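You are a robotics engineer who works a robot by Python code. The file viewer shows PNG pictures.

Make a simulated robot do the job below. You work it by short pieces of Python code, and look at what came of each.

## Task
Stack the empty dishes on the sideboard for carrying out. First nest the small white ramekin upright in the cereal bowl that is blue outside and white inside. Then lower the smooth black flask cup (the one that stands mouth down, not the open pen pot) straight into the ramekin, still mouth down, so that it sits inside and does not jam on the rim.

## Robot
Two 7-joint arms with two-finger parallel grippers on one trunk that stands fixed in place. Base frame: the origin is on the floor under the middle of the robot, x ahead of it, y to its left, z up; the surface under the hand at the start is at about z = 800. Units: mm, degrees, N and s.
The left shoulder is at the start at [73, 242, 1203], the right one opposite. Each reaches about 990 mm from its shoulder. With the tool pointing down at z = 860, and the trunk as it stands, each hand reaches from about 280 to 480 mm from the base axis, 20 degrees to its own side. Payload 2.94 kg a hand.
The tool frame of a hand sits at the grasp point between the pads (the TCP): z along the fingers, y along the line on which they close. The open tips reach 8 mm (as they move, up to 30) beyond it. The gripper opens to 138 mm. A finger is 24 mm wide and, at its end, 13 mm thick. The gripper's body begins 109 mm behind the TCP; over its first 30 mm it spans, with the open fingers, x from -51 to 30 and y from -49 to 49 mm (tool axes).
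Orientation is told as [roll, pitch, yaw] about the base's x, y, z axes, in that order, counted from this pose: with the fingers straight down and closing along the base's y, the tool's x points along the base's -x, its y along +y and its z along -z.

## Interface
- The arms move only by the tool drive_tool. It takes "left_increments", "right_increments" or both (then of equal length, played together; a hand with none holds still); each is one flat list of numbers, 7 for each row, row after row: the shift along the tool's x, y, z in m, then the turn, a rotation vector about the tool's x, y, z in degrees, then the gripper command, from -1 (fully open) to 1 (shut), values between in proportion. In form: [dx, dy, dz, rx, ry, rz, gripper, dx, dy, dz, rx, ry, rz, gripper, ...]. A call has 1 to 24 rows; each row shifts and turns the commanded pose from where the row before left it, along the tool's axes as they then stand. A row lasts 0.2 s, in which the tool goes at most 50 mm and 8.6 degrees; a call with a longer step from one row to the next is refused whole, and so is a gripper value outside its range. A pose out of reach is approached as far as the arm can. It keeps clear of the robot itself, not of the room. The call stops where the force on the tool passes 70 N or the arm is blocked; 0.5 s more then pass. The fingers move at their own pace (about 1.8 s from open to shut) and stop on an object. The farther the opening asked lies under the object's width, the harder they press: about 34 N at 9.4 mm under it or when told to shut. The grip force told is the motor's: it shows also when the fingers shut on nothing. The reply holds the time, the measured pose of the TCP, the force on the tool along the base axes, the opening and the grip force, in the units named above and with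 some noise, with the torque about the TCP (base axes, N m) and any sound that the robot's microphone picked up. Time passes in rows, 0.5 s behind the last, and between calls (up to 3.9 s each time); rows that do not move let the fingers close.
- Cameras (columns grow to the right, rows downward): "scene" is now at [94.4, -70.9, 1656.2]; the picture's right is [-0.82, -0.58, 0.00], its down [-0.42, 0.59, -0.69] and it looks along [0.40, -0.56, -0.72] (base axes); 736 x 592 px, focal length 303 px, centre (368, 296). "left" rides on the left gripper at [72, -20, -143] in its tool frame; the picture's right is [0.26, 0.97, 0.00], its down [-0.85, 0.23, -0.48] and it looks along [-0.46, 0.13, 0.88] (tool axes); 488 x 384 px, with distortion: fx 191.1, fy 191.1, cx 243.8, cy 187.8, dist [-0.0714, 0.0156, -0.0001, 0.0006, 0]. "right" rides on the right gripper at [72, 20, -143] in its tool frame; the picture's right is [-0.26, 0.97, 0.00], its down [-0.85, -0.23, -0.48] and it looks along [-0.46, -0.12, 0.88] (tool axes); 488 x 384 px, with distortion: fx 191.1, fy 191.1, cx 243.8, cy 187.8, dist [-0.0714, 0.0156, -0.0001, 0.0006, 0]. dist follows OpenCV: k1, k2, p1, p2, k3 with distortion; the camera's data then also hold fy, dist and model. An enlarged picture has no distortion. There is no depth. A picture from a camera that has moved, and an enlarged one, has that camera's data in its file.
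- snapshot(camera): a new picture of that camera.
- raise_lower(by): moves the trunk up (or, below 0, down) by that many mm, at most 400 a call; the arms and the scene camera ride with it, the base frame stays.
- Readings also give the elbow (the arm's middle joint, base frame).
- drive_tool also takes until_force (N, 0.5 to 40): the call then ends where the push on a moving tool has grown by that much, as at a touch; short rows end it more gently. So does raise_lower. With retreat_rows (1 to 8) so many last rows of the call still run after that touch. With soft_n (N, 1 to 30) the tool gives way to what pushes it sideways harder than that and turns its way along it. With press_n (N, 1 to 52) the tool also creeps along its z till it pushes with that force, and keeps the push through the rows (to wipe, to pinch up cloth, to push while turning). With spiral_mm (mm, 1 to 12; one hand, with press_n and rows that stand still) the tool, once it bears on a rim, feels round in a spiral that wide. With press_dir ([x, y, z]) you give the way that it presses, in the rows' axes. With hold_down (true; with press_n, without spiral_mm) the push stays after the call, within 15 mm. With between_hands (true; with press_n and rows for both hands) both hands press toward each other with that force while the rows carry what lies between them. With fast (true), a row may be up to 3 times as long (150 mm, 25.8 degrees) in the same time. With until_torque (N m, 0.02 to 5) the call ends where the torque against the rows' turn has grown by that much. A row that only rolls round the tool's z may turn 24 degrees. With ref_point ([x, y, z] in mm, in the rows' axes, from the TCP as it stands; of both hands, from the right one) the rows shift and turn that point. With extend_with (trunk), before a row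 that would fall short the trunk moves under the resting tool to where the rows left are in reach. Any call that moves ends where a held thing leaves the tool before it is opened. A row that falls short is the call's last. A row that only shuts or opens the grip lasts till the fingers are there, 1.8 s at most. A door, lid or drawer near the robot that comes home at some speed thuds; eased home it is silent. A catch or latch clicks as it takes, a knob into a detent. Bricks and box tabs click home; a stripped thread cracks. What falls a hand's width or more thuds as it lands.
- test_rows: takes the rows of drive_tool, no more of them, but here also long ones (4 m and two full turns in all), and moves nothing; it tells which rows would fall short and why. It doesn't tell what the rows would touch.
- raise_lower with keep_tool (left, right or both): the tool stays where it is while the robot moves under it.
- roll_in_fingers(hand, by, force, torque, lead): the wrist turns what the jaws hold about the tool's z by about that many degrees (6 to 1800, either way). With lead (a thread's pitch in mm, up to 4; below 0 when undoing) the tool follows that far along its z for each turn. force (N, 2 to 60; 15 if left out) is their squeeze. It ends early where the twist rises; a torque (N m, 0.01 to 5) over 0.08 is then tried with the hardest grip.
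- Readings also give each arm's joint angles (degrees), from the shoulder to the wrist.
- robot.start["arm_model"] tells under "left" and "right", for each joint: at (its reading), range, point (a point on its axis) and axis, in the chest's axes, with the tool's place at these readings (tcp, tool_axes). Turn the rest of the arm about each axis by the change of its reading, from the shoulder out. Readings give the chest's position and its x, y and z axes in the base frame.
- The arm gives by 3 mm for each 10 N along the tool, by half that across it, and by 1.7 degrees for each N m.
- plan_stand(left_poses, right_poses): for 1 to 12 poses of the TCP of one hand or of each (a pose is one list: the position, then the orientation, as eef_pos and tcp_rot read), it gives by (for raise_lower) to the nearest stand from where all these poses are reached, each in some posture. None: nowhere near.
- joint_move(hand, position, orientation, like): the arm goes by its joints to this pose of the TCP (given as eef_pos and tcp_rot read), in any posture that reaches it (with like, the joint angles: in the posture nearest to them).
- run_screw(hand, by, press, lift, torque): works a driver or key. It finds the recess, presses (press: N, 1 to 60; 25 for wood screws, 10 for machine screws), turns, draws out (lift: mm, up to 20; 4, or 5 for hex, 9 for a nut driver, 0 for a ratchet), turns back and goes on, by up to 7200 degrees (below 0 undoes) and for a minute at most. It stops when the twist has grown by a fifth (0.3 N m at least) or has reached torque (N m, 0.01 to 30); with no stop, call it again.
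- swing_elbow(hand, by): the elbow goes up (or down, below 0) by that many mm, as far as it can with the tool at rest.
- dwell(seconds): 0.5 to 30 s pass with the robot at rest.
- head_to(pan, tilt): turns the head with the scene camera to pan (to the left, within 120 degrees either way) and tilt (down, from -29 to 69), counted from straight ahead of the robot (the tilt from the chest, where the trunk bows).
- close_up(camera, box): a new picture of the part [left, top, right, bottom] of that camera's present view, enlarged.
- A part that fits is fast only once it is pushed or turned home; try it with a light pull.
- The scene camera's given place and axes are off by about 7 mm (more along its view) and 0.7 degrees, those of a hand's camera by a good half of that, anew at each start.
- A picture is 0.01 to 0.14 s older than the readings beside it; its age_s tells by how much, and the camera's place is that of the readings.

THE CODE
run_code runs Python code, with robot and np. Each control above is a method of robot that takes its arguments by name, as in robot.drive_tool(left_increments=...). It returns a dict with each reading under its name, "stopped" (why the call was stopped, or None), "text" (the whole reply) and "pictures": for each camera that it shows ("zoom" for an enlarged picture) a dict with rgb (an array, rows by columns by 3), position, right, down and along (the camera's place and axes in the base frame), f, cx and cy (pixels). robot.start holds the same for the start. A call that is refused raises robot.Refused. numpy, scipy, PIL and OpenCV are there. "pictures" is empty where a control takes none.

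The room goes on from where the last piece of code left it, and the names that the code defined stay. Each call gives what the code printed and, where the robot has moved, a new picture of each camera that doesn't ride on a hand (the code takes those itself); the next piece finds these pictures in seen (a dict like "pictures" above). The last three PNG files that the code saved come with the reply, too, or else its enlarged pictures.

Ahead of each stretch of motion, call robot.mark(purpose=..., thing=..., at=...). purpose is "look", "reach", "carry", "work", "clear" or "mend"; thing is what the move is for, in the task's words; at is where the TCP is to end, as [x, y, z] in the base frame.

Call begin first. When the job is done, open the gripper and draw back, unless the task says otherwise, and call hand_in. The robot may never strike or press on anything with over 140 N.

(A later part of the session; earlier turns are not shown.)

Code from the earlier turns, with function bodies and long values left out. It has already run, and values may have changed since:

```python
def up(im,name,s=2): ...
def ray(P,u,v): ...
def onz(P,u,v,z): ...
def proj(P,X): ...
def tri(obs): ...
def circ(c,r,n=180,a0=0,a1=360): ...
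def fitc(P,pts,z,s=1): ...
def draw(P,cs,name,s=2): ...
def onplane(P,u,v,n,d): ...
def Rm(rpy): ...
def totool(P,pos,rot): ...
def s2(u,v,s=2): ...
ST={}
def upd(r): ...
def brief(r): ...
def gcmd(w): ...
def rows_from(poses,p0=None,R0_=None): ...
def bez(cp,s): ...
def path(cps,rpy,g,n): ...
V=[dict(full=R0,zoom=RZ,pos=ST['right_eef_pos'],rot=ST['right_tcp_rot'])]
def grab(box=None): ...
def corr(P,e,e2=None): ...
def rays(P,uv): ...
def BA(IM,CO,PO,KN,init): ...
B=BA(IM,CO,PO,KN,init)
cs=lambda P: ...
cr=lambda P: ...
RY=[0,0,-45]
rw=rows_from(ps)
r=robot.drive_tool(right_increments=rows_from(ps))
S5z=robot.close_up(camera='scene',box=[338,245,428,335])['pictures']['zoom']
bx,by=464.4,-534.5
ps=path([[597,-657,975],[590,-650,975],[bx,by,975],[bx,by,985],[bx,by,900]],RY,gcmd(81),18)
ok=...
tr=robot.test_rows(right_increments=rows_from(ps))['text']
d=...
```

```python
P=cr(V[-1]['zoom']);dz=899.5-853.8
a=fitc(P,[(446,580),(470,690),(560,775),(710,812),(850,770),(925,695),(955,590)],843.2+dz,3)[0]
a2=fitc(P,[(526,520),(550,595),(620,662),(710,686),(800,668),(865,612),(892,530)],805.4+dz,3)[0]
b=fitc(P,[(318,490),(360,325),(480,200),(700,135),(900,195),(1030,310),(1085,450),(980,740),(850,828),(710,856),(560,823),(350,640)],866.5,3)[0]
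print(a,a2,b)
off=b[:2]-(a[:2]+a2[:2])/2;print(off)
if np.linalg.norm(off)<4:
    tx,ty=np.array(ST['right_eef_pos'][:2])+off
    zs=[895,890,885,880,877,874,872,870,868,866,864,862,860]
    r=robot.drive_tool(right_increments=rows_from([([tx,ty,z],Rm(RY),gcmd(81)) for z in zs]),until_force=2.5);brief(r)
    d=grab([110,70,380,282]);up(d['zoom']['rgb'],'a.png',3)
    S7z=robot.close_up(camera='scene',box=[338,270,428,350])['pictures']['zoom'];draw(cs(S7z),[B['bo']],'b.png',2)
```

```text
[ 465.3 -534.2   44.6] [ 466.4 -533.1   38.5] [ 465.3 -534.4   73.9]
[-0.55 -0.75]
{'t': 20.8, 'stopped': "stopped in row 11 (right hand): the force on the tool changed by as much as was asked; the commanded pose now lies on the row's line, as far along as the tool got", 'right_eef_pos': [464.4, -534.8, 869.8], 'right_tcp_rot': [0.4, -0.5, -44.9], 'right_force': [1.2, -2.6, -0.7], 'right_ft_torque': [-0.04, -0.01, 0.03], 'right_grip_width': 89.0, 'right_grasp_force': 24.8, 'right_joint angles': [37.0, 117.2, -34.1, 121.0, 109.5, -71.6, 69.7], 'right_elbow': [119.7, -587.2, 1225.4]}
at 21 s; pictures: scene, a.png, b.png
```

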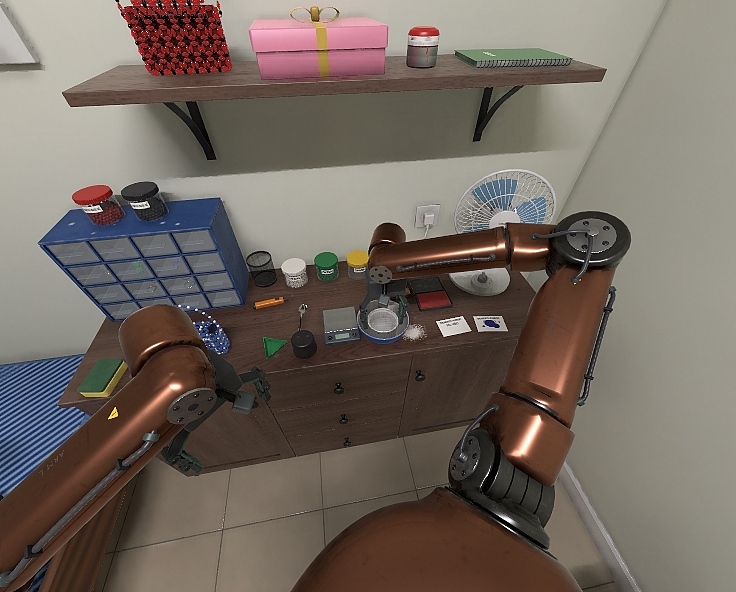

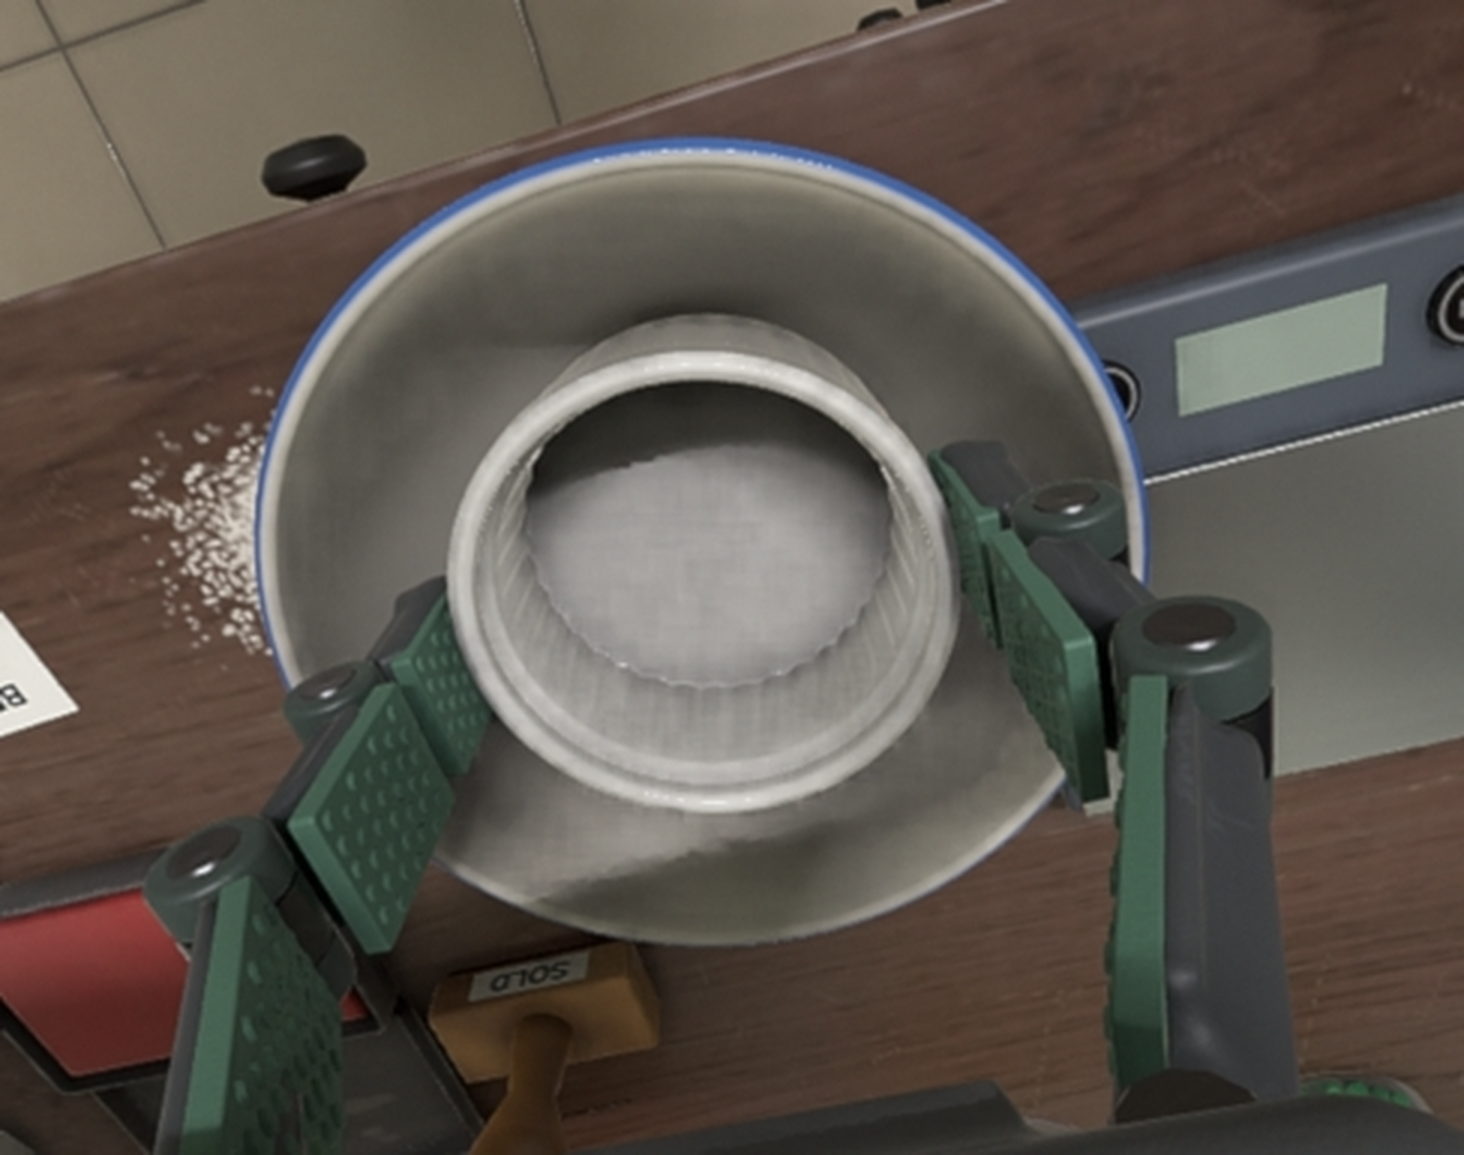

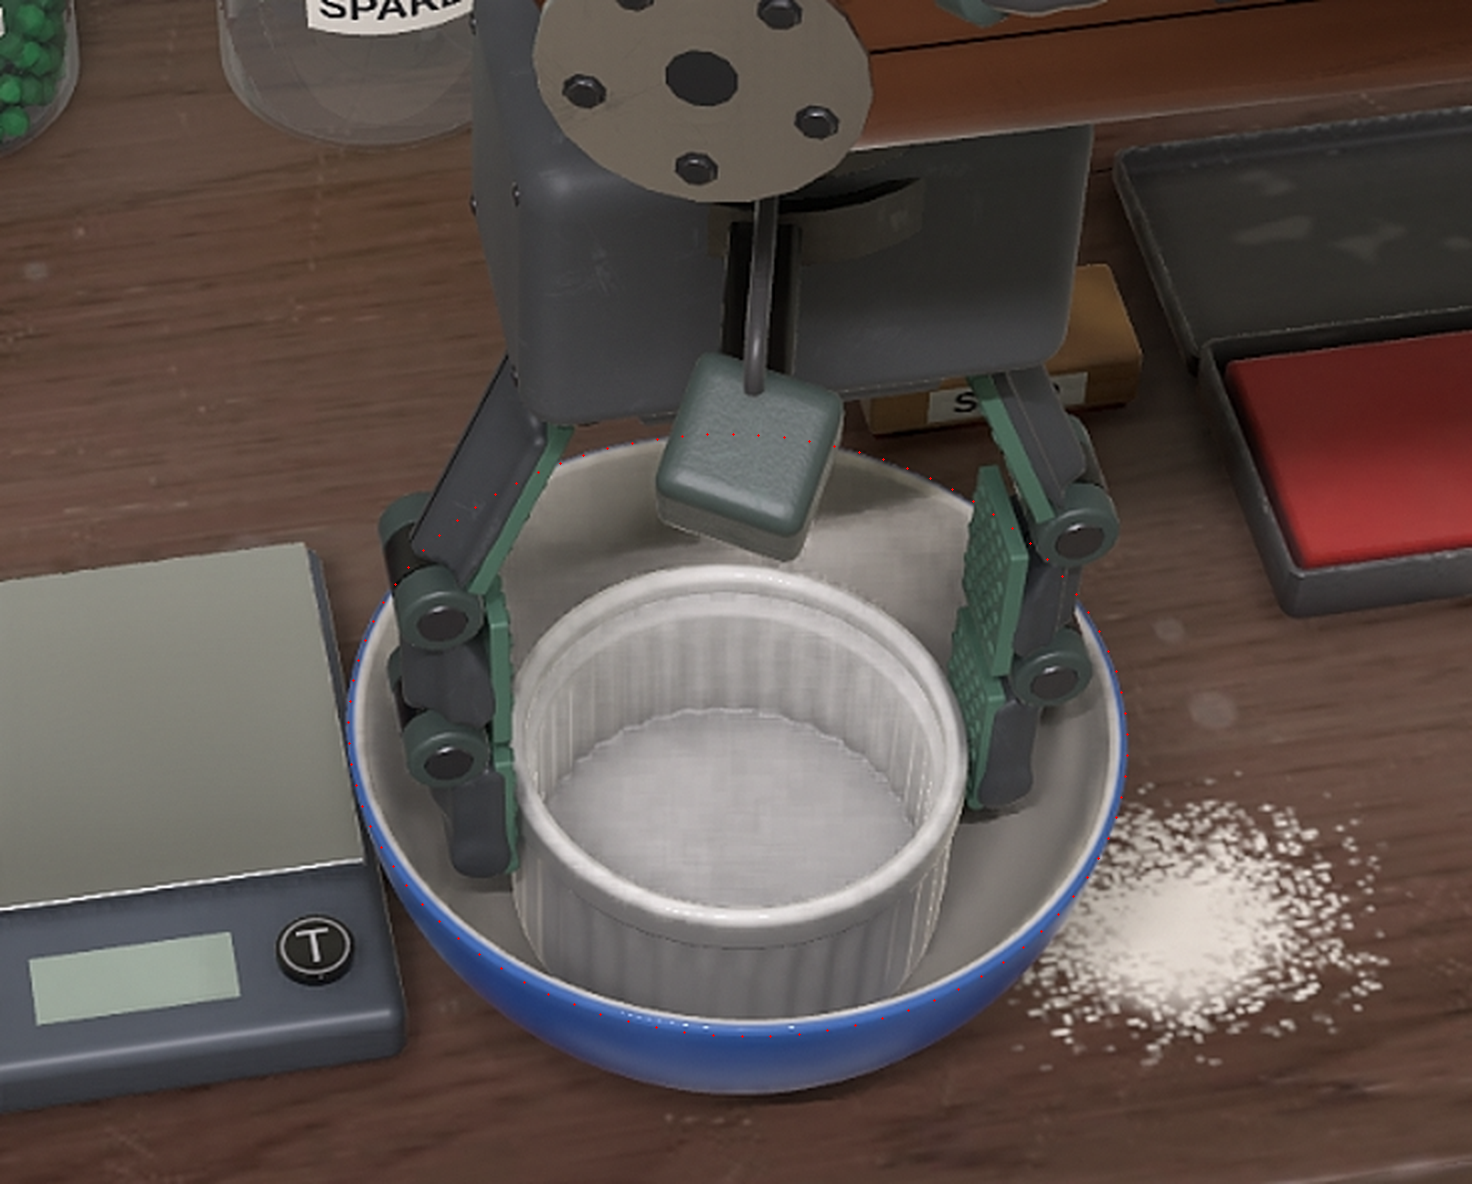

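```python
r=robot.dwell(seconds=0.8);brief(r);print({k:v for k,v in r.items() if 'mean' in k})
```

```text
{'t': 21.6, 'stopped': None, 'right_eef_pos': [464.4, -534.8, 869.9], 'right_tcp_rot': [0.4, -0.4, -44.9], 'right_force': [1.1, -1.8, -0.5], 'right_ft_torque': [-0.03, -0.01, -0.01], 'right_grip_width': 89.0, 'right_grasp_force': 25.4, 'right_joint angles': [37.0, 117.2, -34.1, 120.9, 109.6, -71.7, 69.7], 'right_elbow': [119.7, -587.2, 1225.4]}
{'left_mean force': [-0.3, -0.01, 0.22], 'right_mean force': [1.27, -1.15, -0.78]}
at 22 s; pictures: scene
```

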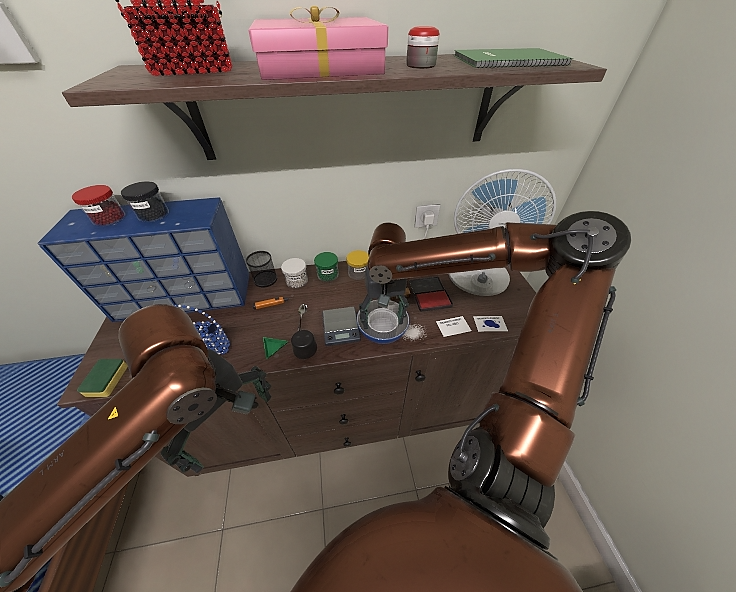

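```python
rw=[-.0005,0,.0006,0,0,0,gcmd(81), -.0003,0,.0006,0,0,0,gcmd(81)]+[0,0,.0006,0,0,0,gcmd(81)]*4
r=robot.drive_tool(right_increments=rw,until_force=3.5);brief(r)
d=grab([110,70,380,282]);up(d['zoom']['rgb'],'a.png',3)
S7z=robot.close_up(camera='scene',box=[338,270,428,350])['pictures']['zoom'];draw(cs(S7z),[B['bo']],'b.png',2)
S7c=robot.close_up(camera='scene',box=[274,320,334,368])['pictures']['zoom'];up(S7c['rgb'],'c.png',2)
```

```text
{'t': 23.0, 'stopped': "stopped in row 5 (right hand): the force on the tool changed by as much as was asked; the commanded pose now lies on the row's line, as far along as the tool got", 'right_eef_pos': [464.4, -534.7, 869.9], 'right_tcp_rot': [0.4, -0.6, -44.8], 'right_force': [1.1, -2.1, -0.4], 'right_ft_torque': [-0.02, -0.01, 0.04], 'right_grip_width': 89.0, 'right_grasp_force': 25.4, 'right_joint angles': [37.0, 117.1, -34.0, 121.0, 109.5, -71.7, 69.7], 'right_elbow': [119.7, -587.2, 1225.4]}
at 23 s; pictures: scene, a.png, b.png, c.png
```

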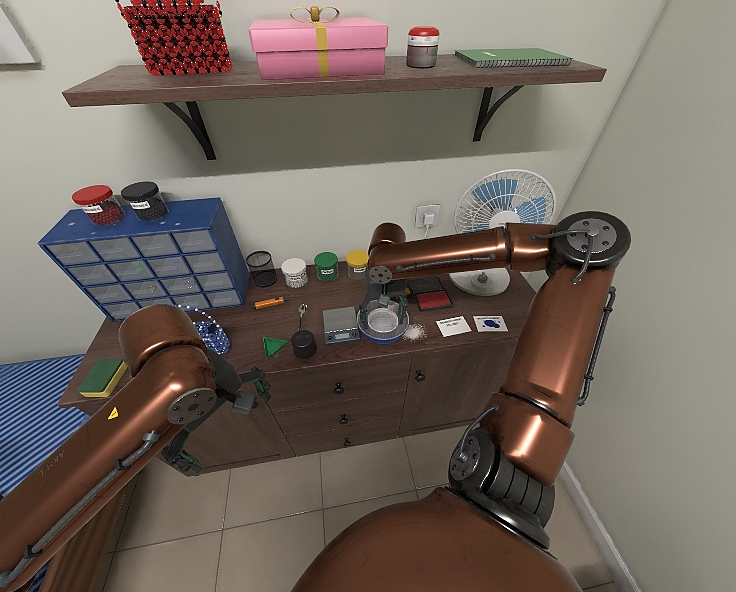

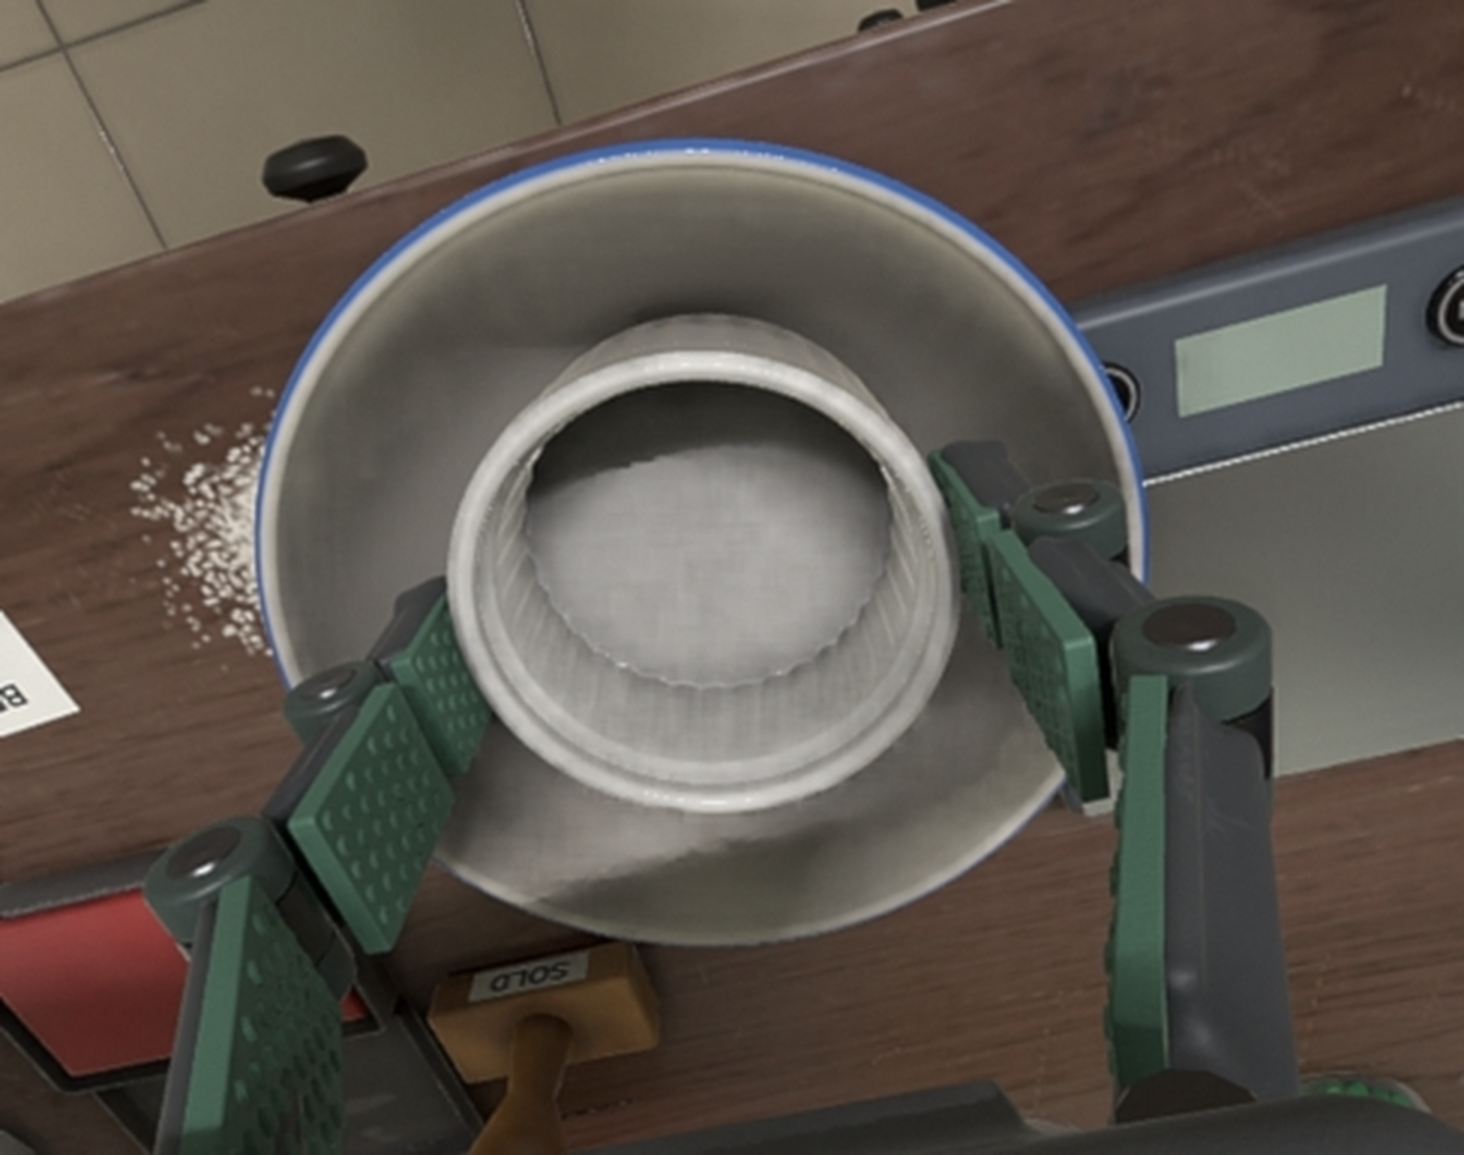

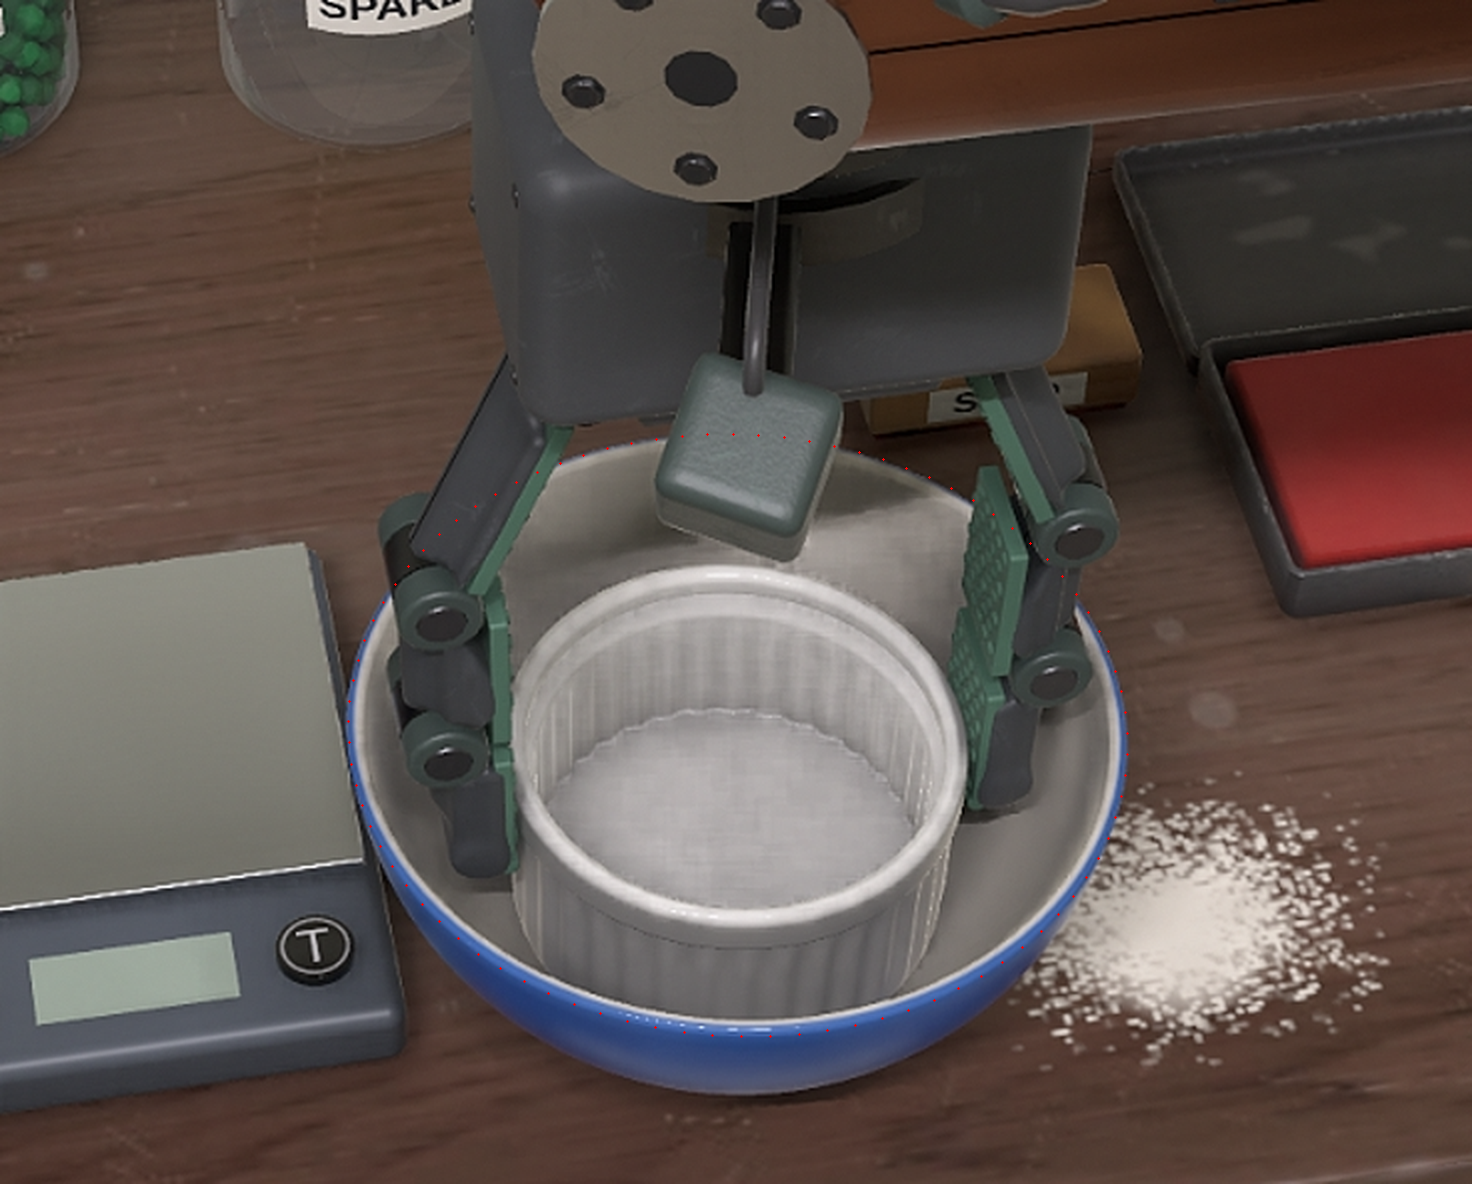

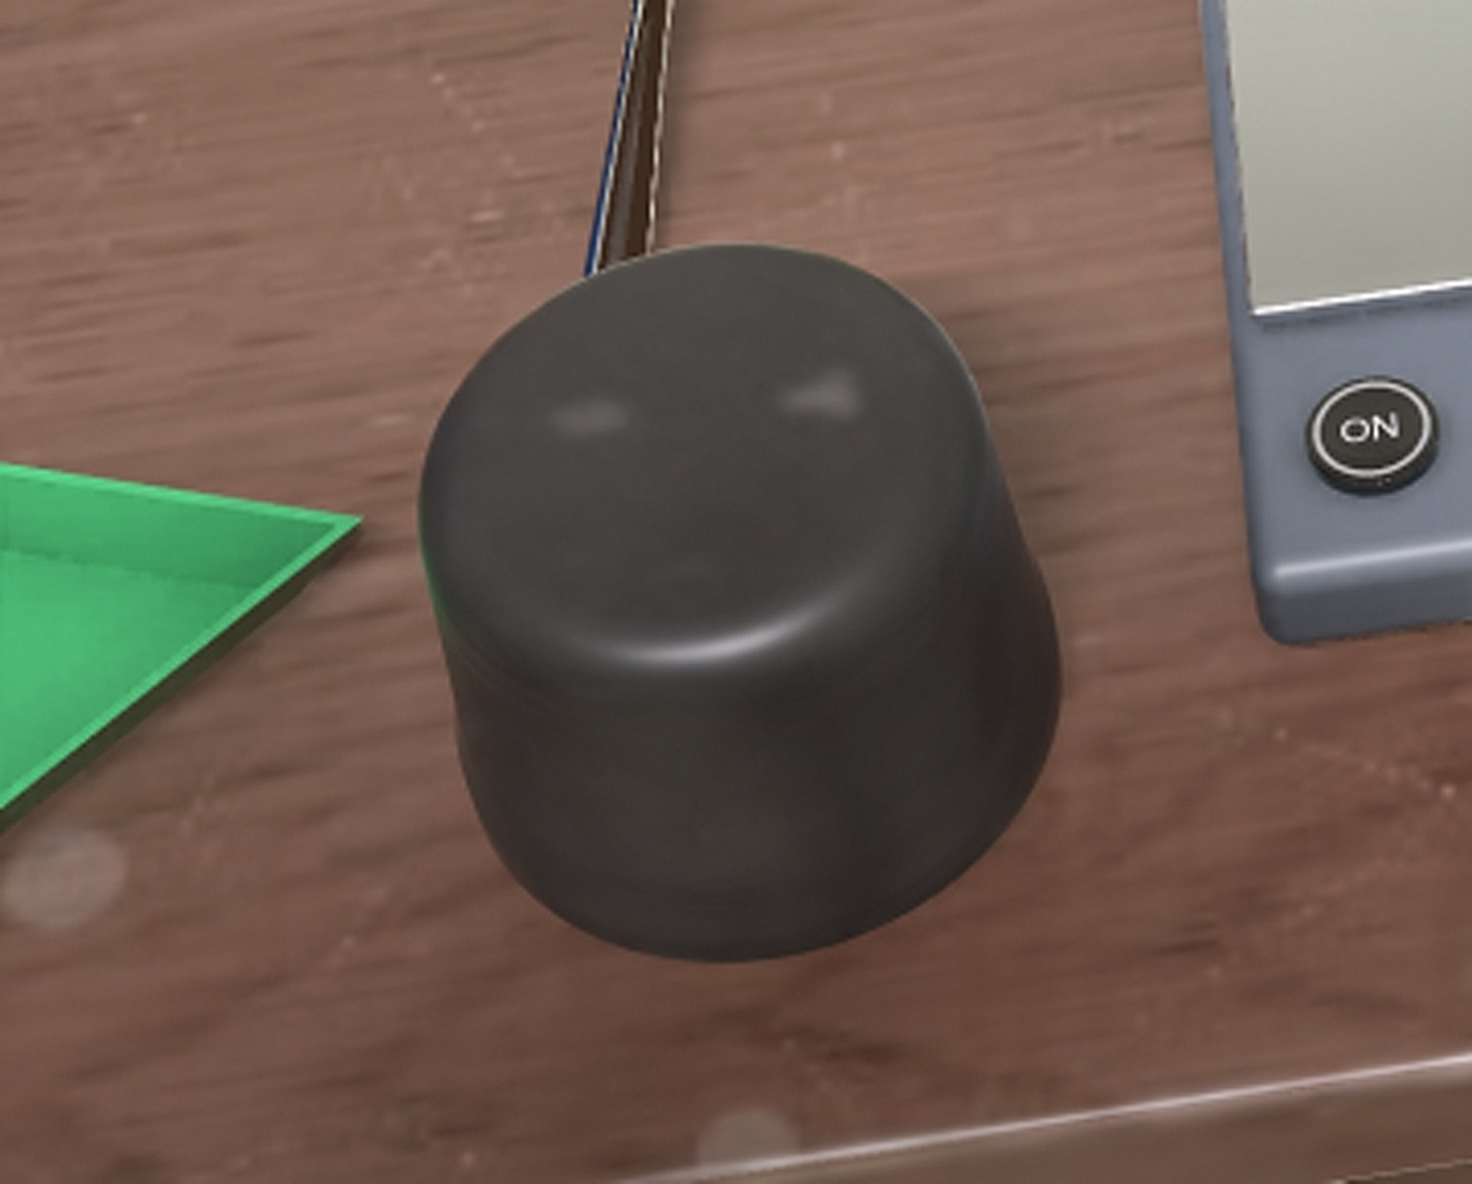

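```python
robot.mark(purpose='clear',thing='small white ramekin',at=[464.5,-534.7,915])
p=np.array(ST['right_eef_pos']);Rn=Rm(ST['right_tcp_rot'])
ps=[(p,Rn,gcmd(97))]+path([[464.5,-534.7,915]],RY,gcmd(97),5)
brief(robot.drive_tool(right_increments=rows_from(ps)))
d=grab([130,70,360,252]);up(d['zoom']['rgb'],'a.png',3);VR=d
S8z=robot.close_up(camera='scene',box=[345,287,420,347])['pictures']['zoom'];up(S8z['rgb'],'b.png',2)
print(fitc(cs(S7c),[(465,780),(510,870),(600,937),(730,962),(860,935),(980,855),(1045,755),(1061,680)],799,2))
for z in(840,843,846,849):print(z,fitc(cs(S7c),[(418,510),(445,410),(520,320),(620,262),(735,243),(850,268),(940,330)],z,2))
```

```text
{'t': 24.9, 'stopped': None, 'right_eef_pos': [463.9, -536.2, 915.0], 'right_tcp_rot': [0.0, 0.2, -45.4], 'right_force': [0.5, -0.6, 0.3], 'right_ft_torque': [0.01, 0.01, -0.03], 'right_grip_width': 96.4, 'right_grasp_force': 0.0, 'right_joint angles': [39.7, 118.4, -30.5, 118.4, 114.2, -78.2, 68.6], 'right_elbow': [115.8, -583.6, 1231.5]}
(array([ 615. , -359.9,   34.6]), np.float64(0.14))
840 (array([ 619.5, -363. ,   31.3]), np.float64(0.21))
843 (array([ 617.6, -361.7,   31.1]), np.float64(0.21))
846 (array([ 615.7, -360.4,   31. ]), np.float64(0.21))
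849 (array([ 613.8, -359.1,   30.9]), np.float64(0.21))
at 25 s; pictures: scene, a.png, b.png
```

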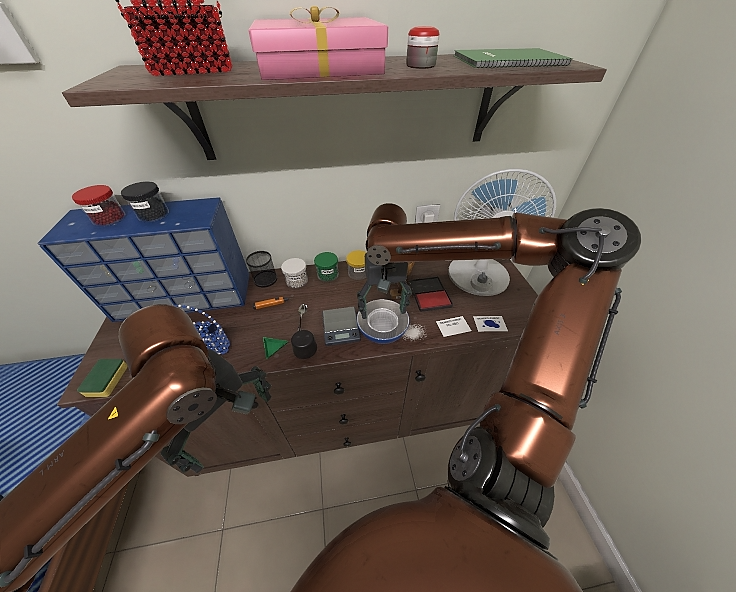

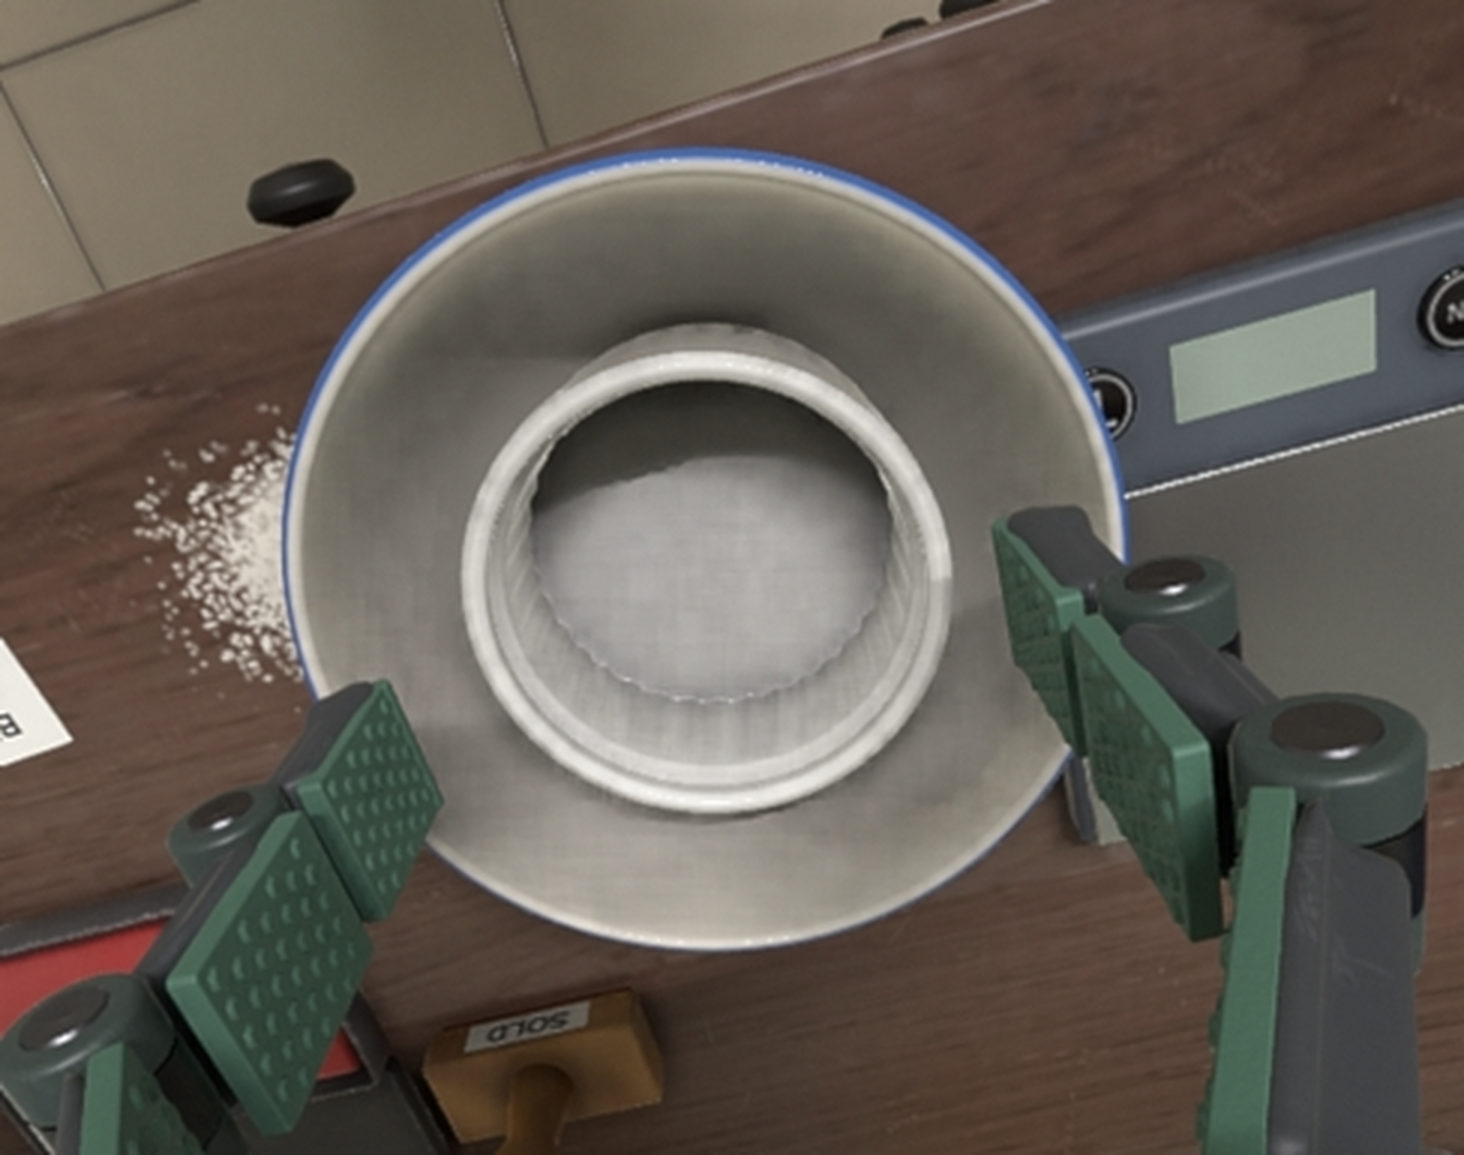

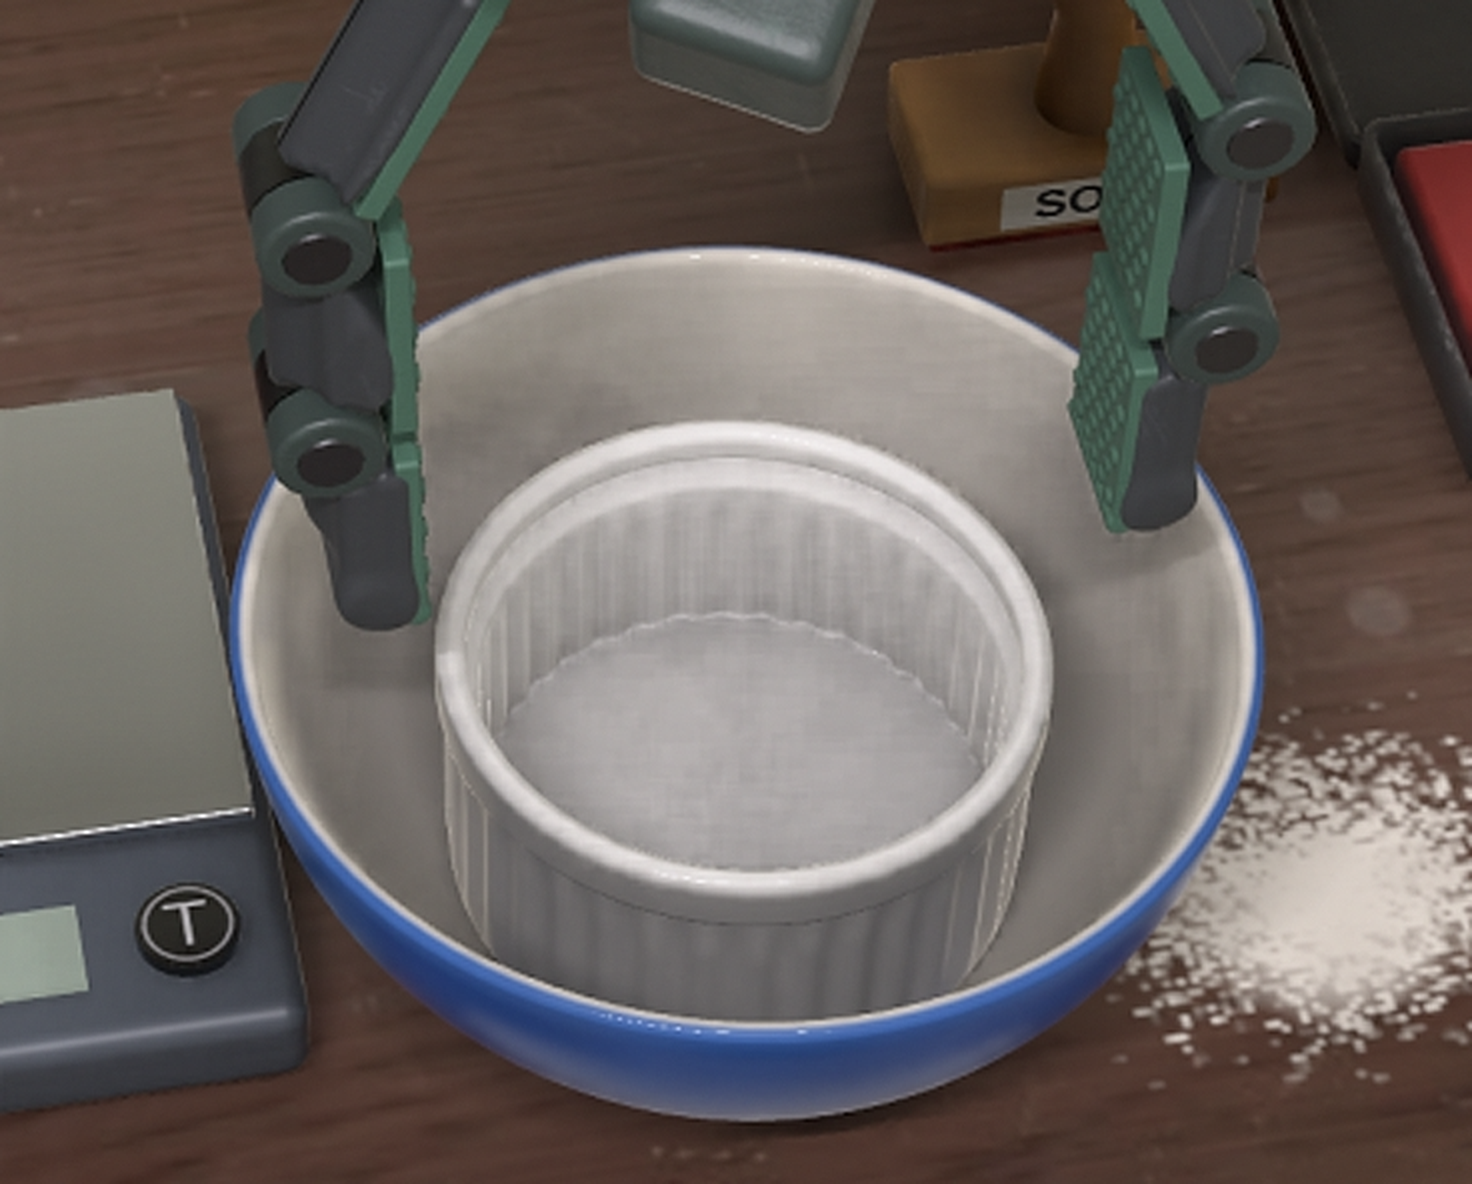

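```python
robot.mark(purpose='reach',thing='smooth black flask cup',at=[615,-360,868])
ps=path([[480,-517,945],[600,-378,945],[615,-360,900]],RY,gcmd(82),12)
tr=robot.test_rows(right_increments=rows_from(ps))['text'];print(tr)
if 'every row' in tr:
    brief(robot.drive_tool(right_increments=rows_from(ps)))
    d=grab([170,100,320,218]);up(d['zoom']['rgb'],'a.png',3);VC=d
    S9z=robot.close_up(camera='scene',box=[262,303,337,363])['pictures']['zoom'];up(S9z['rgb'],'b.png',2)
    L9=robot.close_up(camera='left',box=[0,125,115,215])['pictures']['zoom'];up(L9['rgb'],'c.png',3)
```

```text
every row is in reach
{'t': 27.8, 'stopped': None, 'right_eef_pos': [614.6, -359.3, 900.5], 'right_tcp_rot': [0.0, 0.4, -44.9], 'right_force': [0.3, -2.2, -0.1], 'right_ft_torque': [0.0, 0.0, 0.0], 'right_grip_width': 81.3, 'right_grasp_force': 0.1, 'right_joint angles': [72.0, 75.9, -44.2, 108.5, 95.1, -102.0, 94.3], 'right_elbow': [322.1, -551.2, 1087.6]}
at 28 s; pictures: scene, a.png, b.png, c.png
```

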